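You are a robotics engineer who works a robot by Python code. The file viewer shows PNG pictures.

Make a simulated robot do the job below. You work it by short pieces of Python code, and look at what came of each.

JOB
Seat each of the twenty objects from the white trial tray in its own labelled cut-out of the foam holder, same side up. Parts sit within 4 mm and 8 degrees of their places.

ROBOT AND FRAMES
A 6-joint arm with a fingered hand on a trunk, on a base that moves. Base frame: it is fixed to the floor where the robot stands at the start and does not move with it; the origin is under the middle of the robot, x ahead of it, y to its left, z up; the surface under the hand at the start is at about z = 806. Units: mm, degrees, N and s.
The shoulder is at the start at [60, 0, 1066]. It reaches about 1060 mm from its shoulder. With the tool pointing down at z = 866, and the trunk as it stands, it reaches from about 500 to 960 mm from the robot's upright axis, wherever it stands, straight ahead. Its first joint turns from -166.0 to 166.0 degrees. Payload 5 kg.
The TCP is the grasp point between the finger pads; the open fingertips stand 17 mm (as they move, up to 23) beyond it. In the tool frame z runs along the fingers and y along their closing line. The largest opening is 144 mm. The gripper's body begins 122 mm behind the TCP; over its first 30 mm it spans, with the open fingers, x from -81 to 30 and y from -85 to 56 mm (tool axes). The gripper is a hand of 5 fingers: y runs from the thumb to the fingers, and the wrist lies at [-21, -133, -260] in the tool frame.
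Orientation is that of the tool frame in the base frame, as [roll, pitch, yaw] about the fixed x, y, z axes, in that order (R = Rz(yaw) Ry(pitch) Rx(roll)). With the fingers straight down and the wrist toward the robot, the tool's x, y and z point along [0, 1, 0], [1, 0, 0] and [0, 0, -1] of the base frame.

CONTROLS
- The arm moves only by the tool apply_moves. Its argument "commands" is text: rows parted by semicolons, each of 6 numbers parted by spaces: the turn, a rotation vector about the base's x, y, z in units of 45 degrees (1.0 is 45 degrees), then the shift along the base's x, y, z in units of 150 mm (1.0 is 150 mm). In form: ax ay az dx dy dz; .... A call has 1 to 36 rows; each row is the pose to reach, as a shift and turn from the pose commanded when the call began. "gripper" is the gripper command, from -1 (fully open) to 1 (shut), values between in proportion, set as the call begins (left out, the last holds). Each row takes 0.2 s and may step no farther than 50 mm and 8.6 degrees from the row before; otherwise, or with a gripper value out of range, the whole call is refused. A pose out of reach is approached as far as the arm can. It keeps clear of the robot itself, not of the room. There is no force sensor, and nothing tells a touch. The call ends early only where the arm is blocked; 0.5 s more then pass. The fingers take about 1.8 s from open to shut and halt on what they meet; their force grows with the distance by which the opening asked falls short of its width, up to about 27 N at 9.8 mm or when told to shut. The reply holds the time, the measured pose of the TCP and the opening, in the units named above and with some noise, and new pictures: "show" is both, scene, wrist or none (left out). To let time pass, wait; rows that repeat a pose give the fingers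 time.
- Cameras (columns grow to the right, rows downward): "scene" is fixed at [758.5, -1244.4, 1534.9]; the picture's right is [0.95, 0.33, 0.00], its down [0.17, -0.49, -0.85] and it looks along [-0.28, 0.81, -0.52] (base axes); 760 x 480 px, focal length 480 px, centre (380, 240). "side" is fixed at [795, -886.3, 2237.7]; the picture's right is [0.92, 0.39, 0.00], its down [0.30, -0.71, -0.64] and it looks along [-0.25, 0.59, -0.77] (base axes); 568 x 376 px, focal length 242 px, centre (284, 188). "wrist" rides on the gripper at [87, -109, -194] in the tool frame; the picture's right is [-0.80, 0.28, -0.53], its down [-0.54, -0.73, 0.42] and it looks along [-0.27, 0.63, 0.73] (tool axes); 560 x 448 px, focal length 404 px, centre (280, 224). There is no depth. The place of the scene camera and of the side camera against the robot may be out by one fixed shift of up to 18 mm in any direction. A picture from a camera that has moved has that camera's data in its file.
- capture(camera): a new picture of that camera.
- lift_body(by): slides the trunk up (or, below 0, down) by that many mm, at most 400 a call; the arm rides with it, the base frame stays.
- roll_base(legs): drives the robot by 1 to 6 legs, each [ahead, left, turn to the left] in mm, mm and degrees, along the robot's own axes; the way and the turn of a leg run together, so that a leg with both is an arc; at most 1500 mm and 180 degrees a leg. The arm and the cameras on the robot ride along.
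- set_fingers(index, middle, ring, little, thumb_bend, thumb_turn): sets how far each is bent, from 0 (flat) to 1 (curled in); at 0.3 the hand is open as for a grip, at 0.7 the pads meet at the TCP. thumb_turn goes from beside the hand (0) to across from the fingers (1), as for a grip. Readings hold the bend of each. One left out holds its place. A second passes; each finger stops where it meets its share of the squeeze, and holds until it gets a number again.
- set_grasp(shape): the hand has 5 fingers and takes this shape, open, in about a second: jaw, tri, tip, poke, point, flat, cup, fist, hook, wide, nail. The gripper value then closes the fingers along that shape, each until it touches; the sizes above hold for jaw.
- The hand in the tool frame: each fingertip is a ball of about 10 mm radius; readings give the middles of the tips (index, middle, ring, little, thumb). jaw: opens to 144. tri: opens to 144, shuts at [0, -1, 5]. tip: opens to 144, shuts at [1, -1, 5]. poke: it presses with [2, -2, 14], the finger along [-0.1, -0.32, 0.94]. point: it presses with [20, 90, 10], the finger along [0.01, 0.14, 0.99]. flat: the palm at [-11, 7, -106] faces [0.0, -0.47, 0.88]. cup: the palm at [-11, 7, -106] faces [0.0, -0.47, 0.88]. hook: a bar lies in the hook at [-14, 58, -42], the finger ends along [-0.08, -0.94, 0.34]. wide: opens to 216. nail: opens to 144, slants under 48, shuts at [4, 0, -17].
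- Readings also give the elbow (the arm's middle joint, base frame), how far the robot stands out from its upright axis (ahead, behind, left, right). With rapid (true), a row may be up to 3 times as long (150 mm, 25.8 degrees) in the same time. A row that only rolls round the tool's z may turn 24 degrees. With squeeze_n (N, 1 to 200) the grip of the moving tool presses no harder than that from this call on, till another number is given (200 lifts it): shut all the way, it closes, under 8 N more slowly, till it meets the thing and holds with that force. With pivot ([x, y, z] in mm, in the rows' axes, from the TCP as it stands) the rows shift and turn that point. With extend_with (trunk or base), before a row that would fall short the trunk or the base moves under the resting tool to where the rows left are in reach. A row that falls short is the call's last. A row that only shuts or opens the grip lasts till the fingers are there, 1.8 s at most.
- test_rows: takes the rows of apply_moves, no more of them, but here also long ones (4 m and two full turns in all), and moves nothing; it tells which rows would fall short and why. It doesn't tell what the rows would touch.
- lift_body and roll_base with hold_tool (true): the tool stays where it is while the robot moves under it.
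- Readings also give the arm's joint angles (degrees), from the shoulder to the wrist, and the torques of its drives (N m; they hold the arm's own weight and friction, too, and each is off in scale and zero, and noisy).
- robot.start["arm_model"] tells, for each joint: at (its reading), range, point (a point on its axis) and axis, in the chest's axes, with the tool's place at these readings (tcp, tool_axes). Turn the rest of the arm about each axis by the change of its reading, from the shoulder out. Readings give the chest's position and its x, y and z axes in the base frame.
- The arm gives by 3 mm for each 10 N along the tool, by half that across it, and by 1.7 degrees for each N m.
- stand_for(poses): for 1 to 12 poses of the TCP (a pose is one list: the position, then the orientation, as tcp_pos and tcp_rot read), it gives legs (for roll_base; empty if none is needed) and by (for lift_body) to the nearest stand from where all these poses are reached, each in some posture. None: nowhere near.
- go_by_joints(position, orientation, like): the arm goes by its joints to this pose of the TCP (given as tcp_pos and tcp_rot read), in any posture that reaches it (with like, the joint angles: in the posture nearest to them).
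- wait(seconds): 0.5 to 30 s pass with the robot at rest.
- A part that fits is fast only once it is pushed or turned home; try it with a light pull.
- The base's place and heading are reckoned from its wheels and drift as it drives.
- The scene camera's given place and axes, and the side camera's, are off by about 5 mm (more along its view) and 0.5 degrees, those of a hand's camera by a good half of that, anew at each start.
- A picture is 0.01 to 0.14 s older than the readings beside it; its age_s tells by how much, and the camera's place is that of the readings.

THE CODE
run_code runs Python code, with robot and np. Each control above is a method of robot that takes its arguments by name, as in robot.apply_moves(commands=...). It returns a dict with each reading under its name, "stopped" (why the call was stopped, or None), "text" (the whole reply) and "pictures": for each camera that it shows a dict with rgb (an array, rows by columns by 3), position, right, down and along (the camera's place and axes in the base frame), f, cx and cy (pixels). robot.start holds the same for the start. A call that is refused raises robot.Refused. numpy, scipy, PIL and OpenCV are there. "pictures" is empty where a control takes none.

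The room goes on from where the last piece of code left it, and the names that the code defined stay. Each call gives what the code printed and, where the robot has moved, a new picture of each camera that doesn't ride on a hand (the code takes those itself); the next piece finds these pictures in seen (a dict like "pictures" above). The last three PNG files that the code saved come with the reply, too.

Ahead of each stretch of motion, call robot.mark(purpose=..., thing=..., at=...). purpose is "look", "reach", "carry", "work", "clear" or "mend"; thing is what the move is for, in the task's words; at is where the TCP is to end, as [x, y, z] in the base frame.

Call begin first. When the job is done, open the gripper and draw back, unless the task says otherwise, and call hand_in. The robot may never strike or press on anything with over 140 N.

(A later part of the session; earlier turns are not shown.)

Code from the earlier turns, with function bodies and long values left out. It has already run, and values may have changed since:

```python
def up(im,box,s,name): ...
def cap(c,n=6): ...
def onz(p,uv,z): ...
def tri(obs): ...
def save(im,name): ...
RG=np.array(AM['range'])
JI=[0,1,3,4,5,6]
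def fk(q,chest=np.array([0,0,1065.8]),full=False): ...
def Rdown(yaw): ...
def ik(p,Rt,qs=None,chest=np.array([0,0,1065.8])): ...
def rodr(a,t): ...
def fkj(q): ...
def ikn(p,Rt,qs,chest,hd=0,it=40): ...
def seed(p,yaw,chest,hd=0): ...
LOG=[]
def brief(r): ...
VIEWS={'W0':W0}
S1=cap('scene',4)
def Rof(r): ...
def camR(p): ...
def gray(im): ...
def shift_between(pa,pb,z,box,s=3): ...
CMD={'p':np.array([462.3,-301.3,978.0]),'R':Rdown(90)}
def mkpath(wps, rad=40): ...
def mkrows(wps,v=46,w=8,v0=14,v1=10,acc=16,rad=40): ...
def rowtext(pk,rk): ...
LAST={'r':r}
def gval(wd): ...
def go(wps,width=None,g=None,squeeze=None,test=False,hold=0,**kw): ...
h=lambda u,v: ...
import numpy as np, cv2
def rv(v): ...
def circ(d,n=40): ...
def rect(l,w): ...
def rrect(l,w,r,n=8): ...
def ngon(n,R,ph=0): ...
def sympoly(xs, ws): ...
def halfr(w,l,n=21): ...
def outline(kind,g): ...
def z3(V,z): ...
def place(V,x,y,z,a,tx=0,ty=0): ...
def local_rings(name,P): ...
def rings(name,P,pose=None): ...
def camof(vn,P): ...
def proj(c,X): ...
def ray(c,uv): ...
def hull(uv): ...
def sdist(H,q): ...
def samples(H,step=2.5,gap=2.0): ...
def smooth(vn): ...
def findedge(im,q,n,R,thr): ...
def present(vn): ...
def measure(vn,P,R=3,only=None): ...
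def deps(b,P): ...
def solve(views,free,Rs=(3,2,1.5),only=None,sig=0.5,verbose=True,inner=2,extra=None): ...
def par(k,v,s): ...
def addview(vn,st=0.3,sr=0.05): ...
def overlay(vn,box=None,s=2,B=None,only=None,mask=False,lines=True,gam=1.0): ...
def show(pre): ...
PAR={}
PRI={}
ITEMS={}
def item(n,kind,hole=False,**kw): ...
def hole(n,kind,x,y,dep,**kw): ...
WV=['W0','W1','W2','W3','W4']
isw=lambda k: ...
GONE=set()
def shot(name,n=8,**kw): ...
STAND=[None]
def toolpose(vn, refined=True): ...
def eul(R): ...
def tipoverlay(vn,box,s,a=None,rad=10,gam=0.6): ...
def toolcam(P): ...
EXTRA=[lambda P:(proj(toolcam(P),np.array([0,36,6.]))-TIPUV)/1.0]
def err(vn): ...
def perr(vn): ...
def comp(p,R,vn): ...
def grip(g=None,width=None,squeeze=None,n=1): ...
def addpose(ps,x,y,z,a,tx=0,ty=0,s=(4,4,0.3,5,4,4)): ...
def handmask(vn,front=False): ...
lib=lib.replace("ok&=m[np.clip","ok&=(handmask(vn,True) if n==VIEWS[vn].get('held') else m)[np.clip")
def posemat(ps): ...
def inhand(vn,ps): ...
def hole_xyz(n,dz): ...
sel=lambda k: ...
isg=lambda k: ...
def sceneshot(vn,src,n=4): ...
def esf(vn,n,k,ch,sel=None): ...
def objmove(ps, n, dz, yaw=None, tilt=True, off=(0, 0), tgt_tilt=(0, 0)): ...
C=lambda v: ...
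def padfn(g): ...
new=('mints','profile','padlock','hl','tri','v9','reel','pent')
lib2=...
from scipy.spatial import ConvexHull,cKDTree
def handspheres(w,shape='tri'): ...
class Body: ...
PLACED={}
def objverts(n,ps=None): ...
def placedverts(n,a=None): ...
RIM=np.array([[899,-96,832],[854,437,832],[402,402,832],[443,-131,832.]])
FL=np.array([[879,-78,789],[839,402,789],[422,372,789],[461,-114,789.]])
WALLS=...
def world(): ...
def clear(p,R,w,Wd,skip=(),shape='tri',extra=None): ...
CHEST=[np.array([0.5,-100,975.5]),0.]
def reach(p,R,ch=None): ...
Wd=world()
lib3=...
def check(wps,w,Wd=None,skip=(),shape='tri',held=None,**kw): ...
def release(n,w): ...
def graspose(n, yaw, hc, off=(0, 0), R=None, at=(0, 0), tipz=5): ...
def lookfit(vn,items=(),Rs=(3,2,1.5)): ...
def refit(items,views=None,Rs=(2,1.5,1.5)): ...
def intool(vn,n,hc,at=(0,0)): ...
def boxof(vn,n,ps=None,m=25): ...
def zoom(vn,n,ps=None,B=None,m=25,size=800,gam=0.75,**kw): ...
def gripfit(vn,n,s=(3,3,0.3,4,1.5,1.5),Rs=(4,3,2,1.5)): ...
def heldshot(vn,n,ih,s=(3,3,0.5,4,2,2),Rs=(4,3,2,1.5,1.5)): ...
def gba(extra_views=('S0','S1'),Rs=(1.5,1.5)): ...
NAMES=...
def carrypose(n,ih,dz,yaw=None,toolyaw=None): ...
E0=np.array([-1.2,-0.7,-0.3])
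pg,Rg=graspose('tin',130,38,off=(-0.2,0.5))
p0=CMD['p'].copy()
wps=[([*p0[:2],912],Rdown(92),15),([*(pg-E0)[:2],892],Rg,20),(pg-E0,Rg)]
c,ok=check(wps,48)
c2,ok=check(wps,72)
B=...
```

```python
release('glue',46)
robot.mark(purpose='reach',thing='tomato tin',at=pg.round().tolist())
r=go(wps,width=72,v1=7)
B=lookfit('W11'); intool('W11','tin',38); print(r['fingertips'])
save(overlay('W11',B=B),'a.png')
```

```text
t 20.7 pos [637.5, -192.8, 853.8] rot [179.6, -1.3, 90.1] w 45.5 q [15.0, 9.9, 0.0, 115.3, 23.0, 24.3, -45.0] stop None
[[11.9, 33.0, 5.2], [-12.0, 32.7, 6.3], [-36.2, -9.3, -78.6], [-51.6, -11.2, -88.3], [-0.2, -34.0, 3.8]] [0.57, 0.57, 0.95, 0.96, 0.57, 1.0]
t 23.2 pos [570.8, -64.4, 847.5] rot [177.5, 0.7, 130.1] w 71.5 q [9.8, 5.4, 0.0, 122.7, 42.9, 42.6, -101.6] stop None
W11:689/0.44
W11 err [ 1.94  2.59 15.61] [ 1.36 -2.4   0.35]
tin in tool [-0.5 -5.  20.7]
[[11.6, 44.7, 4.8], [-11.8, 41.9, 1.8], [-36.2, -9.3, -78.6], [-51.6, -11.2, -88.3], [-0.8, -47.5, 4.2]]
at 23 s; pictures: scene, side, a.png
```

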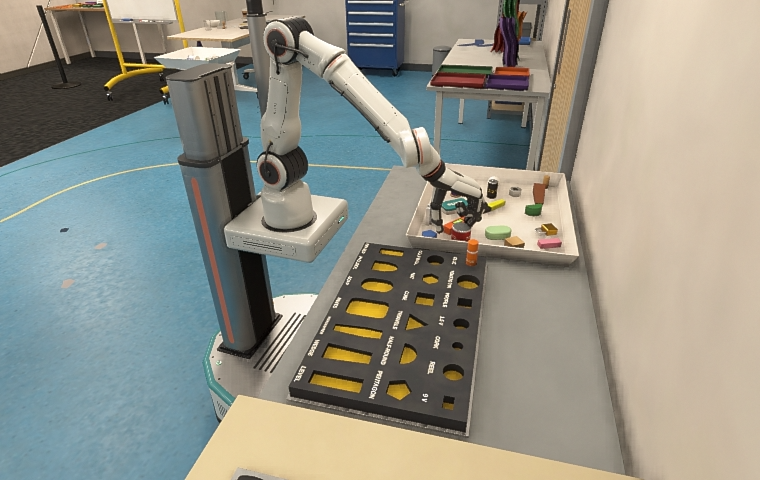

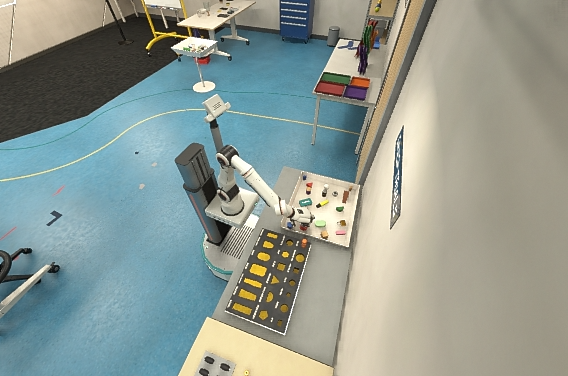

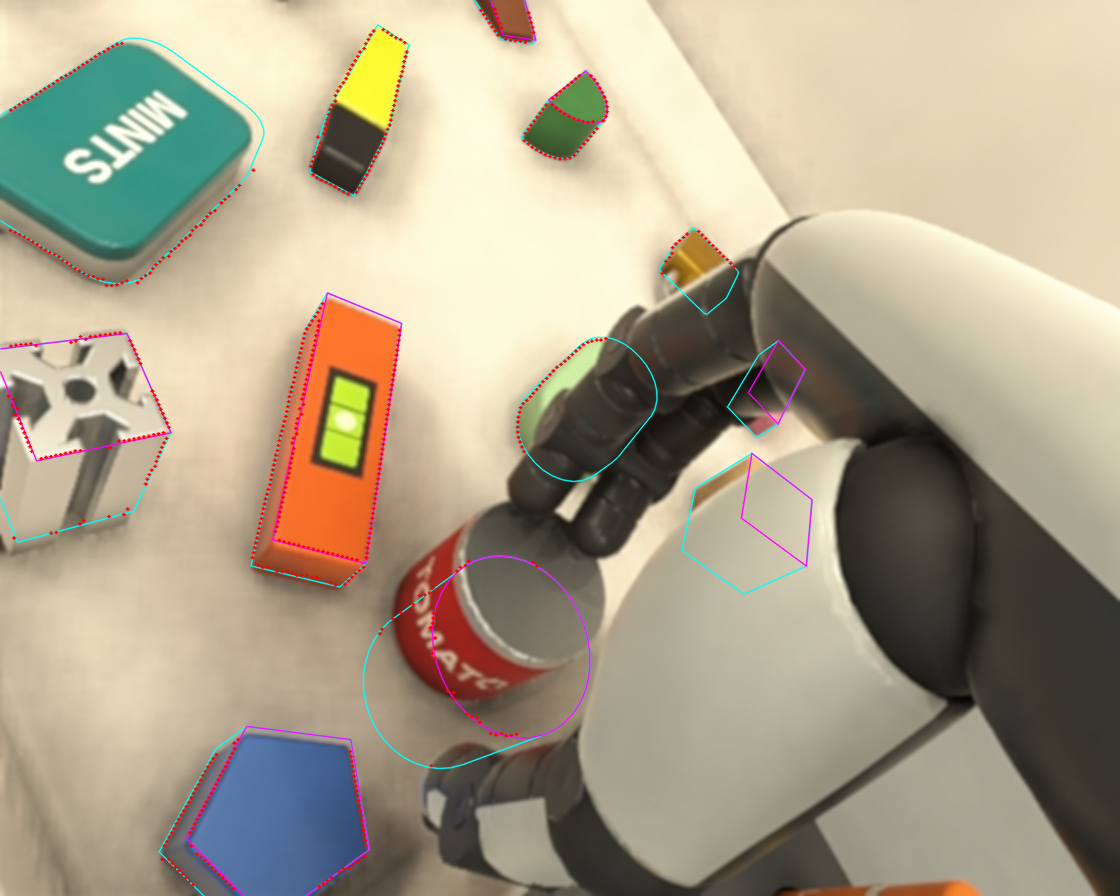

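```python
cur=dict(CMD); CMD.update(LOG[-2][0]); pk,rk=mkrows(wps,v1=7); CMD.update(cur)
for a,b in zip(pk,rk): print(np.round(a,1),eul(b.as_matrix()),np.round(reach(a,b.as_matrix())[1]))
print(r['joint torques'],r['text'][:200])
old=(PAR['tin.x'],PAR['tin.y'])
for v in WV+['S0','S1']:
    if v!='W11': VIEWS[v].setdefault('skip',set()).add('tin')
c=onz(C('W11'),h(532,583),PAR['zt']+49); print(c,old)
par('tin.x',c[0],10);par('tin.y',c[1],10)
B=solve(['W11'],lambda k:k.startswith('W11:') or k in('tin.x','tin.y'),Rs=(3,2,1.5),inner=1); show('tin.'); perr('W11')
s=sceneshot('S11',None)
save(overlay('S11',(410,170,520,260),8,only=['tin','pent','level','profile']),'a.png'); save(tipoverlay('W11',np.array([150,200,350,420]),4),'b.png')
```

```text
[ 638.6 -191.   872.6] [179.77  -0.75  90.66] [ 15.   9.   0. 114.  19.  27. -42.]
[ 637.7 -189.5  905.2] [ 1.7995e+02 -1.5000e-01  9.1740e+01] [ 15.   6.   0. 111.  13.  32. -40.]
[ 627.4 -171.4  908.8] [180.     0.    98.01] [ 14.   5.   0. 113.  18.  35. -51.]
[ 613.9 -147.4  905. ] [180.     0.   105.33] [ 13.   4.   0. 114.  23.  38. -62.]
[ 600.3 -123.5  901.1] [180.     0.   112.65] [ 13.   3.   0. 116.  27.  41. -72.]
[586.7 -99.6 897.3] [180.     0.   119.97] [ 11.   3.   0. 117.  29.  44. -80.]
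[575.3 -79.4 893.6] [180.    -0.   127.29] [ 10.   3.   0. 118.  30.  48. -88.]
[568.2 -66.8 871.4] [180.   0. 130.] [  9.   4.   0. 120.  33.  46. -93.]
[568.2 -66.8 844.9] [180.   0. 130.] [  9.   6.   0. 121.  38.  43. -97.]
[568.2 -66.8 831.8] [180.   0. 130.] [  9.   7.   0. 122.  40.  42. -99.]
[-0.5, -6.12, -0.26, -3.31, -2.0, -1.48, -0.32] time: 23.2
tcp_pos: [570.8, -64.4, 847.5]
tcp_rot: [177.5, 0.7, 130.1]
width: 71.5
shape: tri
bend: [0.51, 0.53, 0.95, 0.96, 0.5, 1.0]
fingertips: [[11.6, 44.7, 4.8], [-11.8, 41.9, 1.8], [-36.2, -9.3,
[582.34207734 -53.07338354 837.51242549] (np.float64(567.465810013958), np.float64(-67.29858862333812))
W11:805/0.44
tin. x=582.54(0.09) y=-51.96(0.08) d=53.33(0.09) h=49.03(0.22)
W11 err [ 2.41  3.33 15.87] [ 1.28 -2.37  0.34]
at 23 s; pictures: a.png, b.png
```

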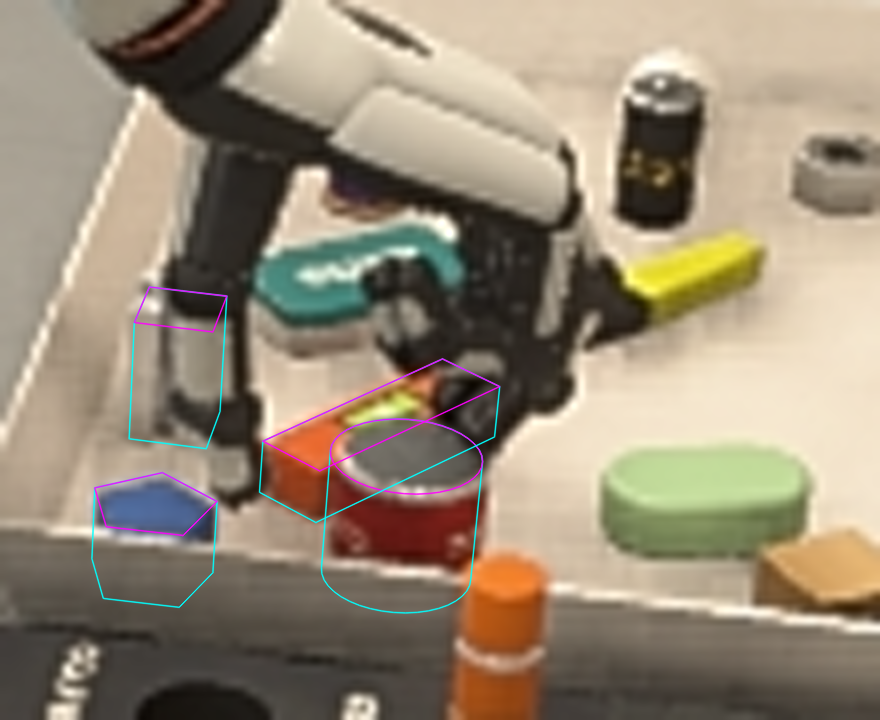

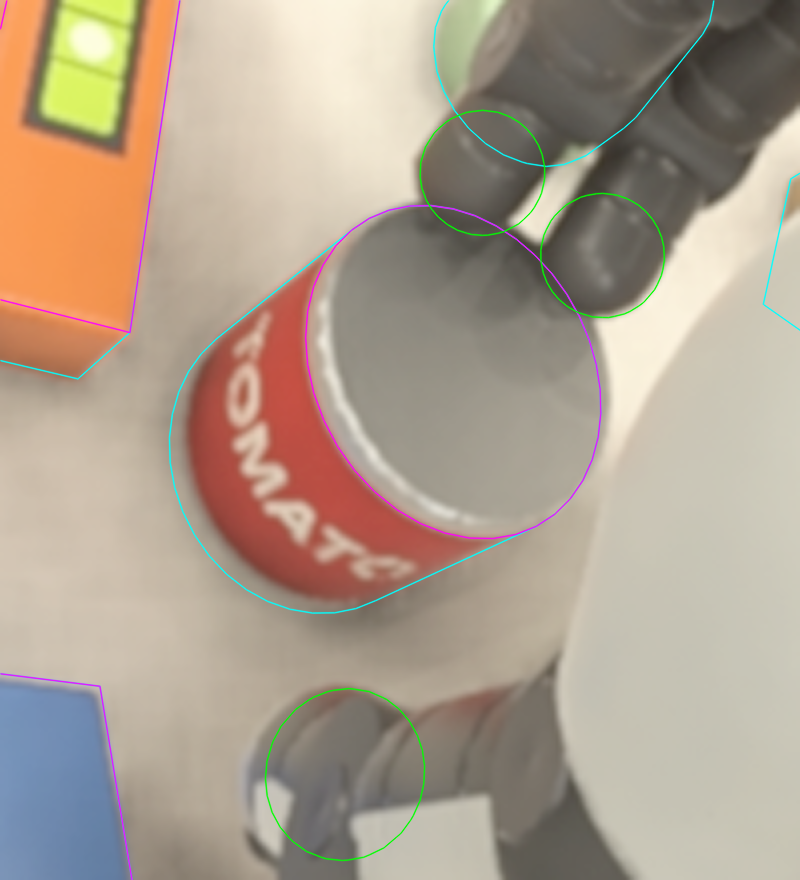

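```python
robot.mark(purpose='mend',thing='tomato tin',at=[582,-52,862])
p0=CMD['p'].copy()
r=go([([*p0[:2],860],Rg,4),([582.5,-52,864],Rg)],v=12,v0=10,v1=6)
VIEWS['W11']['skip']={'tin'}
p=shot('W12'); p['skip']={'tin','mints'}
B=solve(['W12'],lambda k:k.startswith('W12:'),Rs=(3,2,1.5),inner=1); perr('W12'); p['skip']=set()
B=refit(['tin'],['W12'],Rs=(5,3,2,1.5)) if False else solve(['W12'],lambda k:k in('tin.x','tin.y'),Rs=(5,3,2,1.5),inner=1); show('tin.')
intool('W12','tin',38); print(r['fingertips'],r['joint torques'])
save(overlay('W12',B=B),'a.png')
```

```text
t 24.6 pos [581.0, -51.8, 864.0] rot [180.0, -0.1, 130.0] w 72.3 q [7.1, 5.8, 0.0, 118.4, 34.1, 44.3, -91.0] stop None
W12:580/0.31
W12 err [-1.59  0.88 -0.54] [0.13 0.03 0.18]
W12:767/0.35
tin. x=585.72(0.11) y=-51.93(0.07) d=53.33(0.09) h=49.03(0.22)
tin in tool [-3.8  3.1 36.9]
[[12.4, 46.1, 5.8], [-11.9, 45.6, 6.1], [-36.2, -9.3, -78.6], [-51.6, -11.2, -88.3], [-0.8, -47.5, 4.2]] [-1.2, -21.92, -0.2, -15.78, 1.53, 0.09, -0.08]
at 25 s; pictures: scene, side, a.png
```

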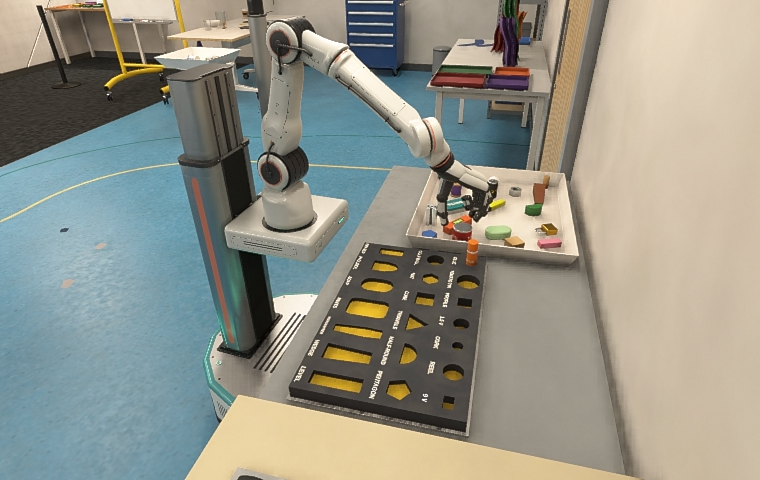

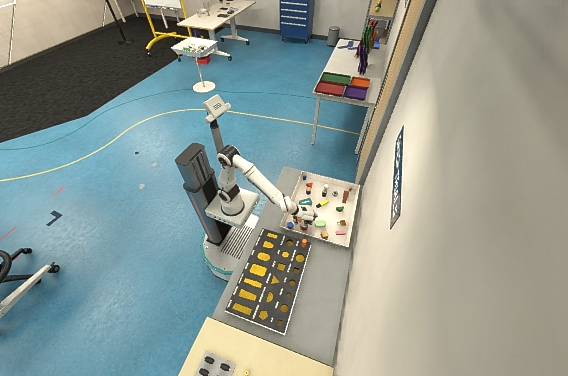

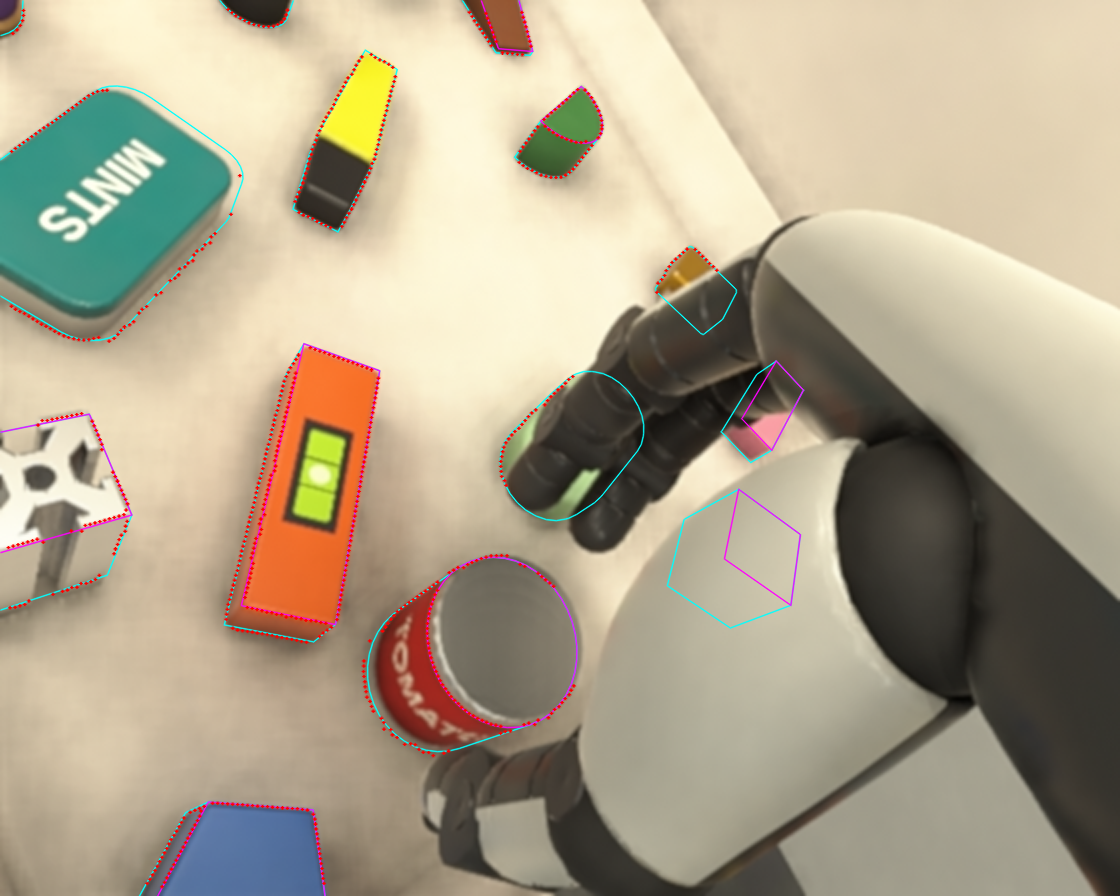

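```python
for v in ['W0','W1','W2','W3','W4','W8','W9','W10']: VIEWS[v].setdefault('skip',set()).add('tin')
PRI['tin.d']=(53.4,0.2)
PAR['tin.h']=51; PAR['mints.l']=90;PAR['mints.w']=54;PAR['mints.x']-=1.5;PAR['mints.h']=21; PAR['profile.h']=56;PAR['profile.x']-=1.5;PAR['profile.y']-=0.5
refit(['tin','mints','profile'],Rs=(3,2,1.5,1.5))
def descend(n,yaw,hc,vn,off=(0,0),R=None,at=(0,0),tipz=5,v=14):
    pg,Rg=graspose(n,yaw,hc,off,R,at,tipz); e=err(vn)[0]; p0=CMD['p']
    pc=pg-e; top=np.r_[pc[:2],p0[2]-min(8,0.3*(p0[2]-pc[2]))]
    return go([(top,Rg,3),(pc,Rg)],v=v,v0=7,v1=5,acc=6)
robot.mark(purpose='reach',thing='tomato tin',at=[586,-52,832])
r=descend('tin',130,38,'W12',off=(-0.2,0.3))
B=lookfit('W13'); intool('W13','tin',38)
if err('W13')[0][2]<2:
    r=grip(g=1,squeeze=14)
    B=gripfit('W14','tin'); IH=inhand('W14','pW14'); print(IH[0])
    save(zoom('W14','tin','pW14',B),'a.png')
```

```text
tin. x=584.81(0.26) y=-52.15(0.07) d=53.59(0.14) h=52.73(0.43)
mints. x=529.51(0.05) y=142.46(0.06) a=41.06(0.08) l=90.02(0.16) w=53.96(0.08) r=11.28(0.22) h=19.30(0.12)
profile. x=479.74(0.06) y=29.95(0.09) a=2.91(0.16) l=30.55(0.07) h=54.53(0.21)
t 25.9 pos [584.3, -52.4, 832.0] rot [179.9, -0.1, 130.0] w 72.3 q [7.2, 9.0, 0.0, 119.6, 39.7, 40.9, -95.9] stop None
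W13:749/0.50
W13 err [-1.7   0.73 -0.38] [ 0.18 -0.06  0.2 ]
tin in tool [-0.2  0.5  5.2]
t 27.8 pos [584.5, -52.2, 832.3] rot [179.8, -0.1, 130.1] w 47.3 q [7.3, 9.0, 0.0, 119.7, 39.8, 40.9, -96.0] stop None
[[13.8, 32.7, 6.3], [-11.8, 36.5, 5.0], [-35.1, -9.6, -87.1], [-50.6, -9.8, -95.7], [0.7, -33.1, 3.4]] [0.57, 0.56, 0.99, 1.0, 0.57, 1.0]
W14:776/0.25
W14 err [-1.34  1.11 -0.22] [ 0.27 -0.19  0.15]
pW14. x=587.10(0.16) y=-54.14(0.12) z=788.64(0.28) a=-1.64(2.01) tx=-2.74(0.22) ty=-1.03(0.15)
tin. x=584.81(0.26) y=-52.15(0.07) d=53.59(0.14) h=52.73(0.43)
[-3.28653863  0.18169916 43.18953225]
at 28 s; pictures: scene, side, a.png
```

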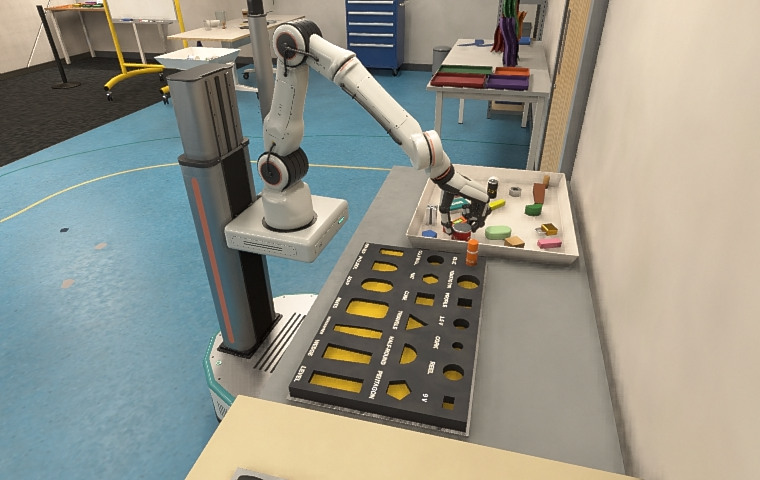

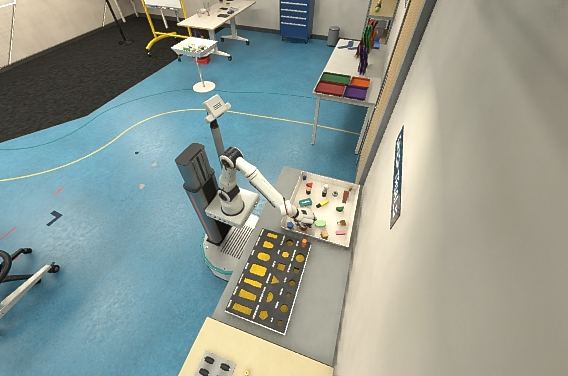

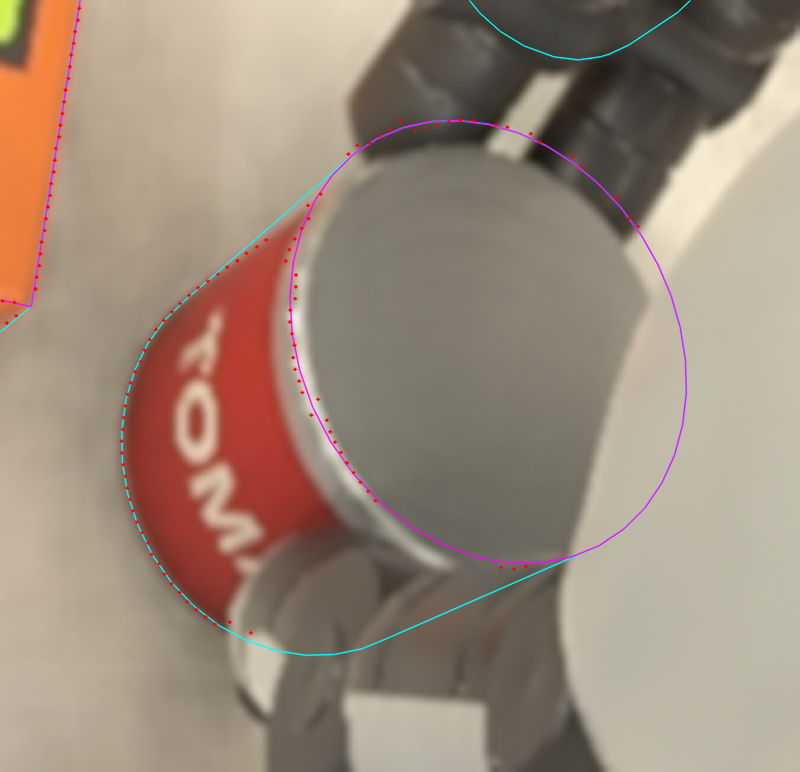

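```python
lib=lib.replace("def findedge(im,q,n,R,thr):","def findedge(im,q,n,R,thr,vec=None):")
lib=lib.replace("g=np.linalg.norm(gv,axis=2); ss=s[2:-2]","g=np.linalg.norm(gv,axis=2) if vec is None else np.maximum(-gv@np.array(vec,float),0); ss=s[2:-2]")
lib=lib.replace("""            elif k!='sil' and 'sil' in Hs: ok&=sdist(Hs['sil'],q)<-2.5
""","""            elif 'opt' in ITEMS[n]:
                o=ITEMS[n]['opt'].get(k)
                if o is None: continue
                X=rings(n,P,ps)[k].mean(0); dn=proj(c,X-[0,0,5])-proj(c,X); dn/=np.linalg.norm(dn); cs=nn@dn
                ok&=(cs>=o.get('lo',-2))&(cs<=o.get('hi',2)); vec=o.get('vec')
            elif k!='sil' and 'sil' in Hs: ok&=sdist(Hs['sil'],q)<-2.5
""")
lib=lib.replace("            if len(q)==0: continue\n            ok=(q[:,0]","            if len(q)==0: continue\n            vec=ITEMS[n].get('vec') if k=='sil' else None\n            ok=(q[:,0]")
lib=lib.replace("d,g,ok=findedge(im,q,nn,R,5)","d,g,ok=findedge(im,q,nn,R,5,vec)")
open('lib.py','w').write(lib); exec(lib)
RED=[1.2,-0.7,-0.5]
def tinfn(g):
    V=circ(g('d')); lid=z3(circ(g('d2')),g('h'))
    return {'sil':np.vstack([z3(V,0),lid]),'band':np.vstack([z3(V,g('z1')),z3(V,g('z2'))]),'up':z3(V,g('z2')),'lid':lid}
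ITEMS['tin']['fn']=tinfn; ITEMS['tin']['opt']={'band':dict(lo=-0.3,vec=RED),'up':dict(lo=0.3,vec=[-x for x in RED]),'lid':dict(hi=-0.2)}
par('tin.z1',3.5,2);par('tin.z2',47,3);par('tin.h',50,3);par('tin.d2',53,1.5);par('tin.d',53,1.5)
addpose('pTinOld',old[0],old[1],PAR['zt'],0,0,0,(3,3,0.01,0.01,0.01,0.01))
for v in['W0','W1','W2','W3','W4','W5','W6','W7','W8','W9','W10']:
    p=VIEWS[v]; p['gone']=set(p.get('gone',()))|{'tin'}; p['posed']=[x for x in p.get('posed',[]) if x[0]!='tin']+[('tin','pTinOld')]; p.setdefault('skip',set()).discard('tin')
lib=lib.replace("if ITEMS[n]['hole'] and n[2:] not in p.get('gone',()) or (ITEMS[n]['hole'] and n[2:]==p.get('held'))]","if ITEMS[n]['hole'] and n[2:] not in p.get('placed',())]")
open('lib.py','w').write(lib); exec(lib)
for v in['W10','W11','W12','W13','W14']: VIEWS[v]['placed']={'glue'}
def shot(name,n=8,**kw):
    p=cap('wrist',n); p['r']=LAST['r']; p['cmd']=dict(CMD); p['gone']=set(GONE); p['placed']=set(PLACED); p.update(kw); VIEWS[name]=p; addview(name,0.5,0.06)
    if STAND[0]: p['stand']=STAND[0]
    if name not in WV: WV.append(name)
    return p
vs=['W0','W2','W3','W8','W12','W13']
B=solve(vs,lambda k:k.startswith('tin.') or k.startswith('pTinOld.'),only=['tin'],Rs=(3,2,1.5,1.5),inner=1); show('tin.')
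a=zoom('W13','tin',None,B,size=600)
addpose('pW14',PAR['tin.x'],PAR['tin.y'],PAR['zt'],0,0,0,(3,3,0.3,0.1,1.5,1.5)); VIEWS['W14']['skip']=set()
B=solve(['W14'],lambda k:k.startswith('pW14.'),Rs=(5,3,2,1.5),inner=1,only=['tin']); show('pW14.'); VIEWS['W14']['skip']={'tin'}
IH=inhand('W14','pW14'); print(IH[0])
save(a,'a.png'); save(zoom('W14','tin','pW14',B,size=600),'b.png')
```

```text
W0:93/0.29 W2:45/0.19 W3:100/0.24 W8:32/0.53 W12:136/0.22 W13:119/0.21
tin. x=588.09(0.15) y=-51.88(0.04) d=53.75(0.11) h=49.32(0.22) z1=3.31(0.32) z2=45.15(0.26) d2=53.49(0.23)
W14:99/0.20
pW14. x=585.76(0.18) y=-54.40(0.14) z=788.75(0.26) a=0.00(0.10) tx=-0.59(0.23) ty=0.61(0.16)
[-2.61431567 -1.00976131 43.07351444]
at 28 s; pictures: a.png, b.png
```

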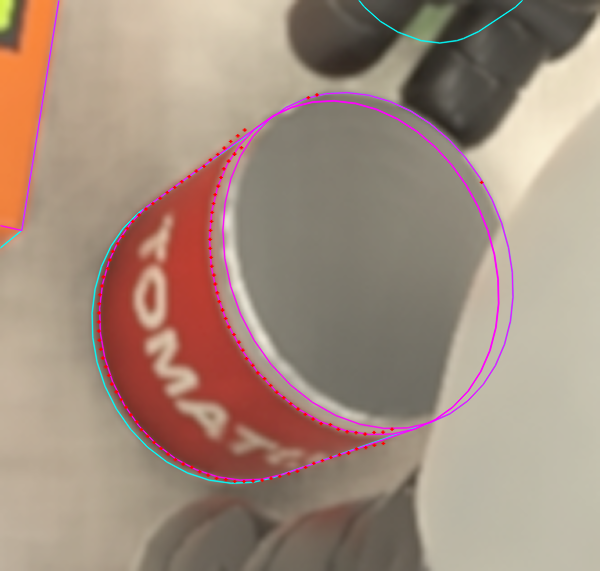

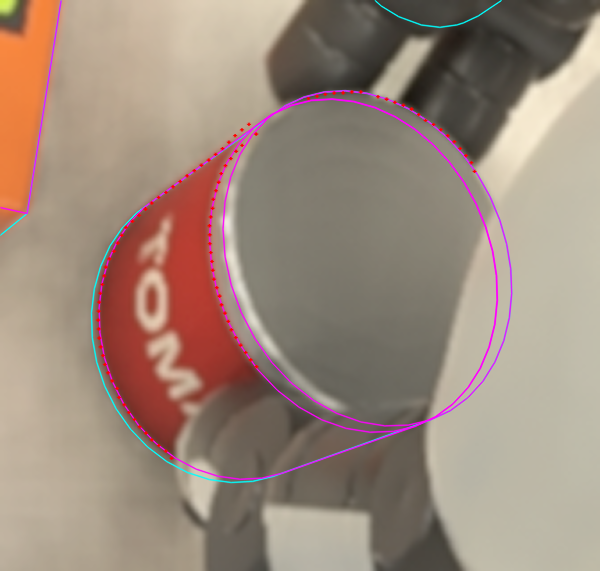

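```python
def carry(n,ih,zup,toolyaw=None,yaw=None,dz=9,w=None,shape='tri',run=True,mid=None,minc=4,rad=30,up=None):
    ph,Rp=carrypose(n,ih,dz,yaw,toolyaw); p0=CMD['p'].copy(); pc=ph-E0
    z0,z1=(zup if np.ndim(zup) else (zup,zup))
    wps=[(np.r_[p0[:2],z0] if up is None else p0+up,CMD['R'],rad)]+(mid or [])+[([*pc[:2],z1],Rp,rad),(pc,Rp)]
    c,ok=check(wps,w or LAST['r']['width']+2,held=(n,ih),shape=shape); print('tool',np.round(pc),eul(Rp))
    if not run or c<minc or not ok: return False
    robot.mark(purpose='carry',thing=NAMES[n],at=(ph-[0,0,dz+PAR['h_'+n+'.dep']]).round().tolist())
    r=go(wps,v0=8,v1=6,acc=11); print(r['fingertips']); return True
if carry('tin',IH,(935,945),toolyaw=85):
    B=heldshot('W15','tin',IH,s=(3,3,0.5,0.1,2,2))
    save(overlay('W15',B=B),'a.png')
```

```text
clearance (15.7, 'glue', 'obj', [614.0, -157.0, 940.0]) unreach []
tool [ 646. -272.  868.] [ 1.7883e+02 -1.4000e-01  8.5000e+01]
t 30.8 pos [644.7, -272.4, 868.6] rot [179.0, -0.1, 84.8] w 47.4 q [22.2, 12.1, 0.0, 110.2, 20.8, 27.0, -46.1] stop None
[[13.8, 32.7, 6.3], [-11.8, 36.5, 5.0], [-35.3, -5.8, -92.5], [-51.5, -7.5, -99.5], [0.7, -33.1, 3.4]]
W15:301/0.17
W15 err [-1.04 -0.16  0.97] [0.02 0.14 0.  ]
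pW15. x=643.41(0.20) y=-273.13(0.15) z=826.38(0.34) a=-45.15(0.10) tx=1.49(0.16) ty=0.46(0.24)
moved in hand [-0.84  1.26  0.31  0.    1.46  0.32] off hole [-0.77  1.83 10.6 ]
at 31 s; pictures: scene, side, a.png
```

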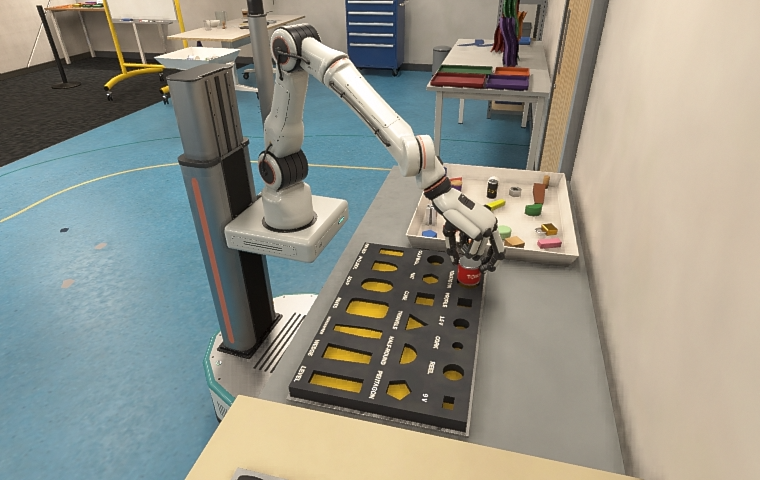

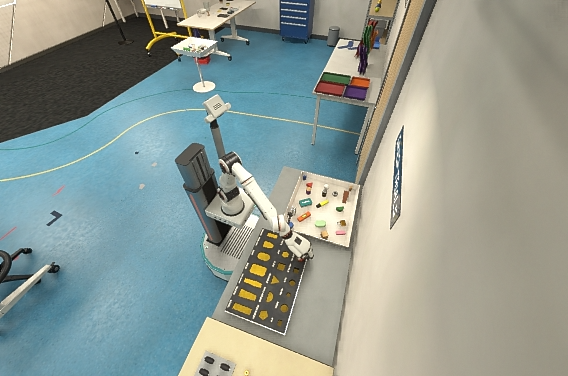

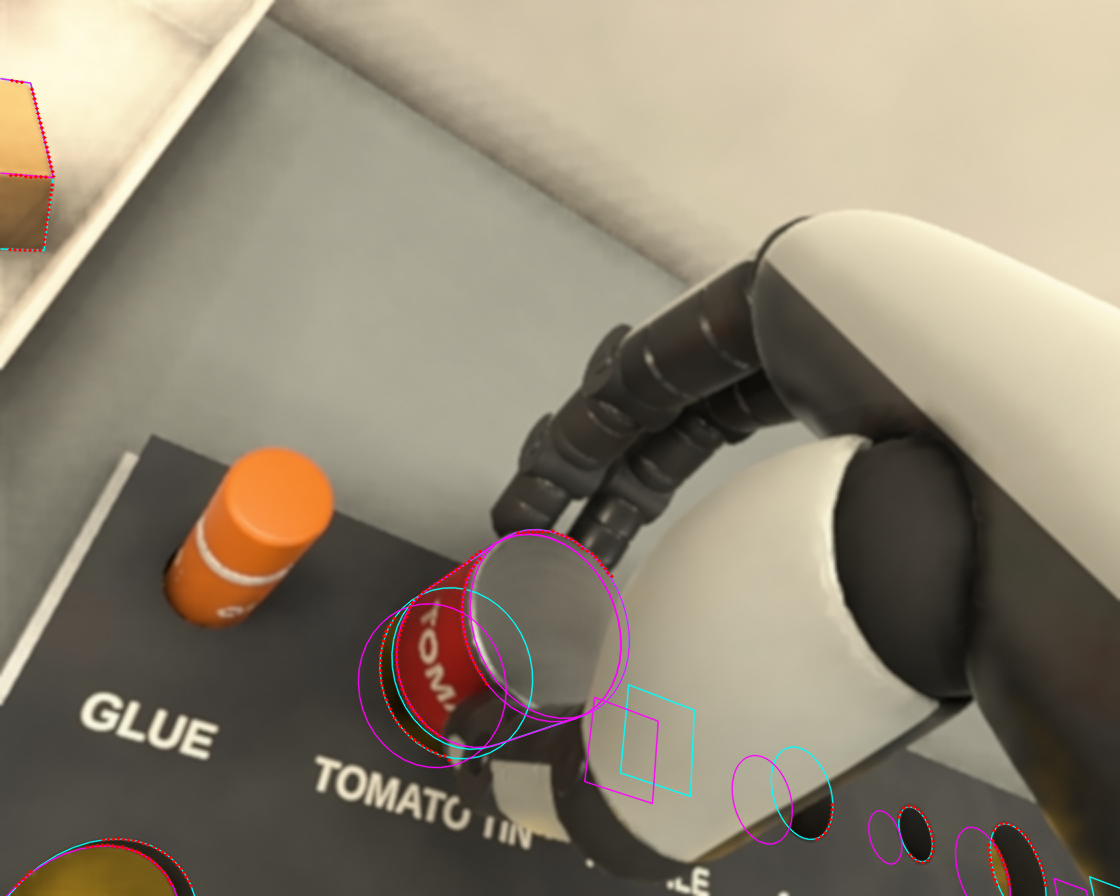

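```python
def mouth(n,vn,vn2,yaw=None,dz=2.0,s=(2,2,0.3,1,1,1),tilt=True,off=(0,0)):
    ps='p'+vn; ih=inhand(vn,ps); z=posemat(ps)[0][2]-PAR['zh']
    go([objmove(ps,n,(z+dz)/2,yaw,tilt,off),objmove(ps,n,dz,yaw,tilt,off)],v=5,v0=5,v1=3,rad=2)
    return heldshot(vn2,n,ih,s=s,Rs=(2,1.5,1.5))
def insert(n,vn,vn2,depth=None,yaw=None,tilt=False,off=(0,0),extra=0.5):
    ps='p'+vn; ih=inhand(vn,ps); d=(PAR['h_'+n+'.dep']+extra) if depth is None else depth; z=posemat(ps)[0][2]-PAR['zh']
    t0=LAST['r']['joint torques']
    r=go([objmove(ps,n,max(min(z*0.4,z-1),0.3),yaw,tilt,off),objmove(ps,n,-d,yaw,tilt,off)],v=7,v0=3,v1=4,acc=3,rad=1)
    print(r['fingertips'],np.round(np.array(r['joint torques'])-t0,1))
    p=shot(vn2,held=n); p['skip']={n,'h_'+n}; p['placed']|={n}; tp,tR=toolpose(vn2,False); o=tp+tR@ih[0]
    addpose('p'+vn2,*o,PAR[ps+'.a'] if yaw is None else yaw,0,0); p['posed']=[(n,'p'+vn2)]
    solve([vn2],lambda k:k.startswith(vn2+':'),Rs=(2,1.5),inner=1,verbose=False); perr(vn2)
    tp,tR=toolpose(vn2); o=tp+tR@ih[0]; R=tR@ih[1]; zc=R[:,2]; ax=np.degrees(np.cross([0,0,1],zc))
    addpose('p'+vn2,*o,np.degrees(np.arctan2(R[1,0],R[0,0])),ax[0],ax[1]); print('if unslipped, base at',np.round(o-hole_xyz(n,0),2))
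    b=boxof(vn2,n,'p'+vn2,22); s=560/max(b[2]-b[0],b[3]-b[1])
    save(np.hstack([overlay(vn,b,s,gam=0.7,lines=False),overlay(vn2,b,s,gam=0.7)]),'ins.png')
def offhole(n,vn): return posemat('p'+vn)[0]-hole_xyz(n,0)
B=mouth('tin','W15','W16',s=(2,2,0.3,0.1,1,1))
save(zoom('W16','tin','pW16',B,size=600),'a.png')
if np.linalg.norm(offhole('tin','W16')[:2])<1.2: insert('tin','W16','W17')
```

```text
t 31.5 pos [644.5, -272.9, 860.8] rot [178.4, 1.4, 85.0] w 47.4 q [21.6, 12.2, 0.0, 111.5, 21.2, 24.0, -45.6] stop None
W16:289/0.17
W16 err [-1.18  0.48  1.27] [0.04 0.07 0.  ]
pW16. x=644.12(0.19) y=-274.16(0.14) z=818.16(0.25) a=-45.15(0.10) tx=0.21(0.16) ty=-0.15(0.23)
moved in hand [ 0.03  0.18  0.08  0.    0.2  -0.09] off hole [-0.06  0.81  2.39]
t 32.7 pos [645.8, -273.5, 840.5] rot [178.4, 1.2, 85.0] w 47.6 q [21.8, 14.0, 0.0, 112.3, 25.7, 21.5, -49.2] stop None
[[13.8, 32.7, 6.3], [-13.7, 35.0, 5.4], [-35.3, -5.8, -92.5], [-51.5, -7.5, -99.5], [1.7, -33.0, 3.5]] [ 0.8  3.1  0.   2.5 -0.7  0.1 -0.1]
W17 err [-1.03 -0.97  2.88] [0.07 0.05 0.01]
if unslipped, base at [  0.16  -1.43 -17.87]
at 33 s; pictures: scene, side, a.png, ins.png
```

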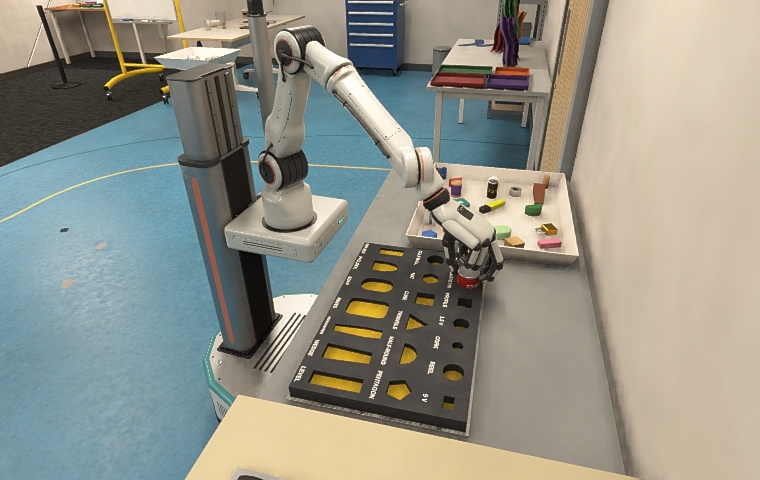

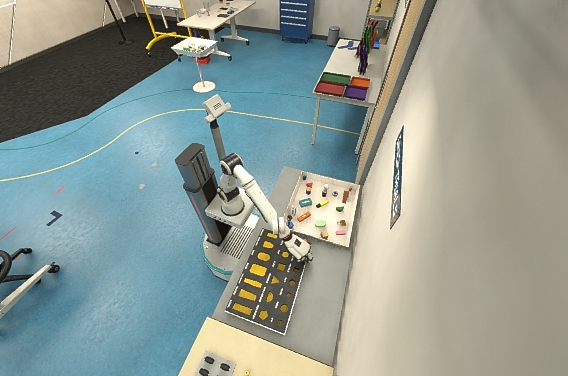

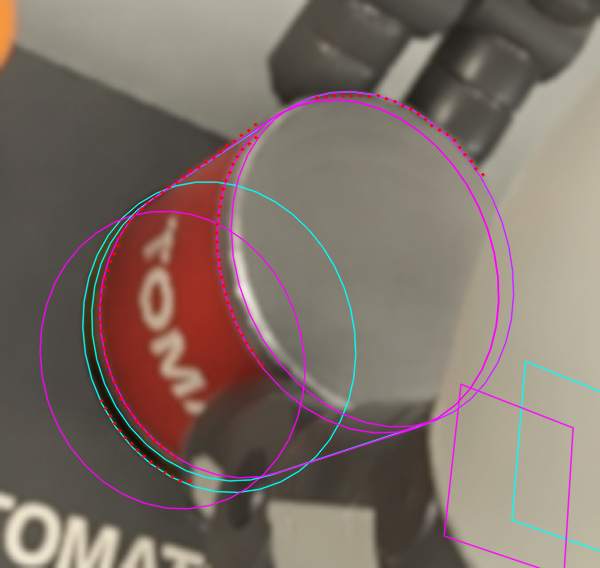

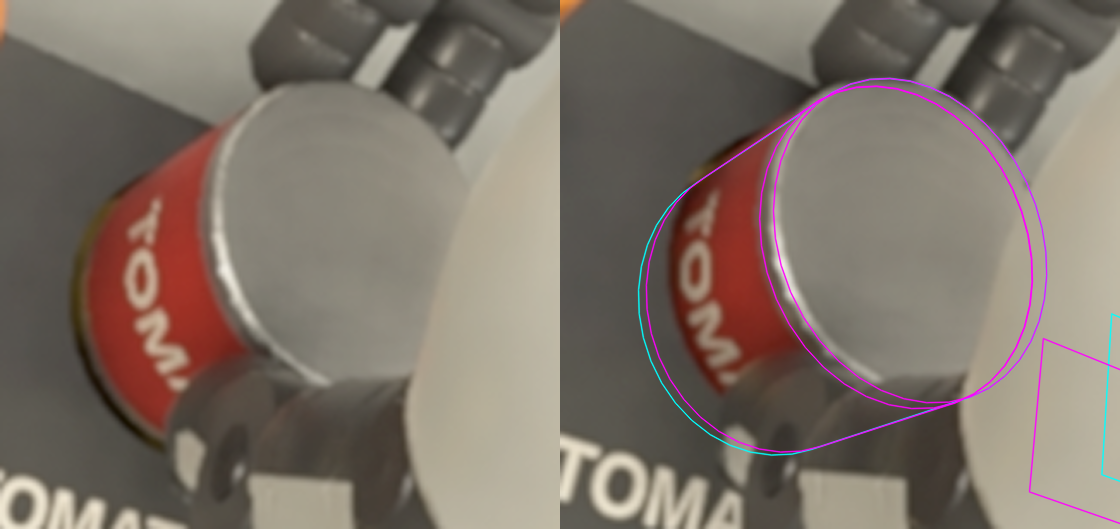

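```python
def hover(n,yaw,hc,w,zup,zh=None,prev=None,wrel=None,off=(0,0),R=None,at=(0,0),tipz=5,shape='tri',mid=None,run=True,minc=3.5,setshape=None,skip=()):
    pg,Rg=graspose(n,yaw,hc,off,R,at,tipz); p0=CMD['p'].copy(); pc=pg-E0
    ztop=objverts(n)[:,2].max(); zh=zh or ztop+15+10
    z0,z1=(zup if np.ndim(zup) else (zup,zup))
    wps=[([*p0[:2],z0],CMD['R'],25)]+(mid or [])+([([*pc[:2],z1],Rg,30)] if z1>zh+3 else [])+[([*pc[:2],zh],Rg)]
    if prev: PLACED[prev]=1
    Wd=world(); c,ok=check(wps,max(w,wrel or 0),Wd,skip=(prev,)+tuple(skip),shape=shape)
    cg=min(clear(pg+[0,0,d],Rg,w,Wd,(n,),shape) for d in(0,8,16,30)); print('at grasp',cg,reach(pg,Rg)[0],np.round(reach(pg,Rg)[1]),'target',np.round(pg,1))
    if not run or c<minc or not ok:
        if prev: PLACED.pop(prev)
        return False
    if prev:
        release(prev,wrel)
    robot.mark(purpose='reach',thing=NAMES[n],at=pg.round().tolist())
    r=go(wps,width=w if abs(w-(wrel or -99))>3 else None,v1=8,acc=13); print(r['fingertips']); return True
PRI['profile.l']=(30.2,0.5)
if hover('profile',PAR['profile.a']+90,42,44,(893,900),prev='tin',wrel=66):
    B=lookfit('W18'); B=refit(['profile','mints','level','pent']); intool('W18','profile',42)
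    save(overlay('W18',B=B),'a.png')
```

```text
clearance (-1.2, 'glue', 'fing', [609.0, -205.0, 895.0]) unreach []
at grasp (5.0, 'wall2', 'thumb') True [-20. -12.   0. 142. -41.  20.  43.] target [479.7  29.9 835.5]
at 33 s; pictures: none, as the robot has not moved
```

```python
if hover('profile',PAR['profile.a']+90,42,44,(918,905),prev='tin',wrel=66):
    B=lookfit('W18'); B=refit(['profile','mints','level','pent']); intool('W18','profile',42)
    save(overlay('W18',B=B),'a.png')
```

```text
clearance (17.7, 'glue', 'fing', [588.0, -166.0, 913.0]) unreach []
at grasp (5.0, 'wall2', 'thumb') True [-20. -12.   0. 142. -41.  20.  43.] target [479.7  29.9 835.5]
t 34.2 pos [645.3, -274.2, 838.6] rot [178.3, 1.3, 84.9] w 65.6 q [21.7, 14.1, 0.0, 112.6, 26.4, 21.0, -49.6] stop None
[[12.0, 42.8, 5.9], [-13.5, 43.4, 6.3], [-34.6, -9.5, -81.5], [-51.2, -12.3, -88.4], [0.1, -44.0, 3.8]] [0.51, 0.52, 0.96, 0.97, 0.52, 1.0]
t 37.0 pos [480.1, 30.6, 869.0] rot [-180.0, 0.3, 92.6] w 45.1 q [-19.9, -15.6, 0.0, 139.5, -34.5, 26.5, 32.9] stop None
[[12.3, 32.1, 5.4], [-12.4, 32.7, 5.9], [-36.3, -9.8, -78.1], [-51.7, -12.0, -86.7], [-0.3, -33.3, 4.4]]
W18:721/0.49
W18 err [-2.18 -1.32  2.39] [-0.5  -0.12 -0.26]
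profile. x=479.69(0.04) y=29.88(0.06) a=2.92(0.12) l=30.50(0.05) h=54.78(0.13)
mints. x=529.43(0.03) y=142.56(0.04) a=41.06(0.06) l=90.73(0.11) w=54.18(0.07) r=11.51(0.14) h=18.97(0.08)
level. x=561.50(0.04) y=23.95(0.03) a=58.05(0.03) l=98.52(0.07) w=29.32(0.04) h=21.23(0.09)
pent. x=498.42(0.06) y=-80.87(0.04) a=23.12(0.14) R=23.51(0.05) h=28.13(0.25)
profile in tool [ 0.9  0.9 39.9]
at 37 s; pictures: scene, side, a.png
```

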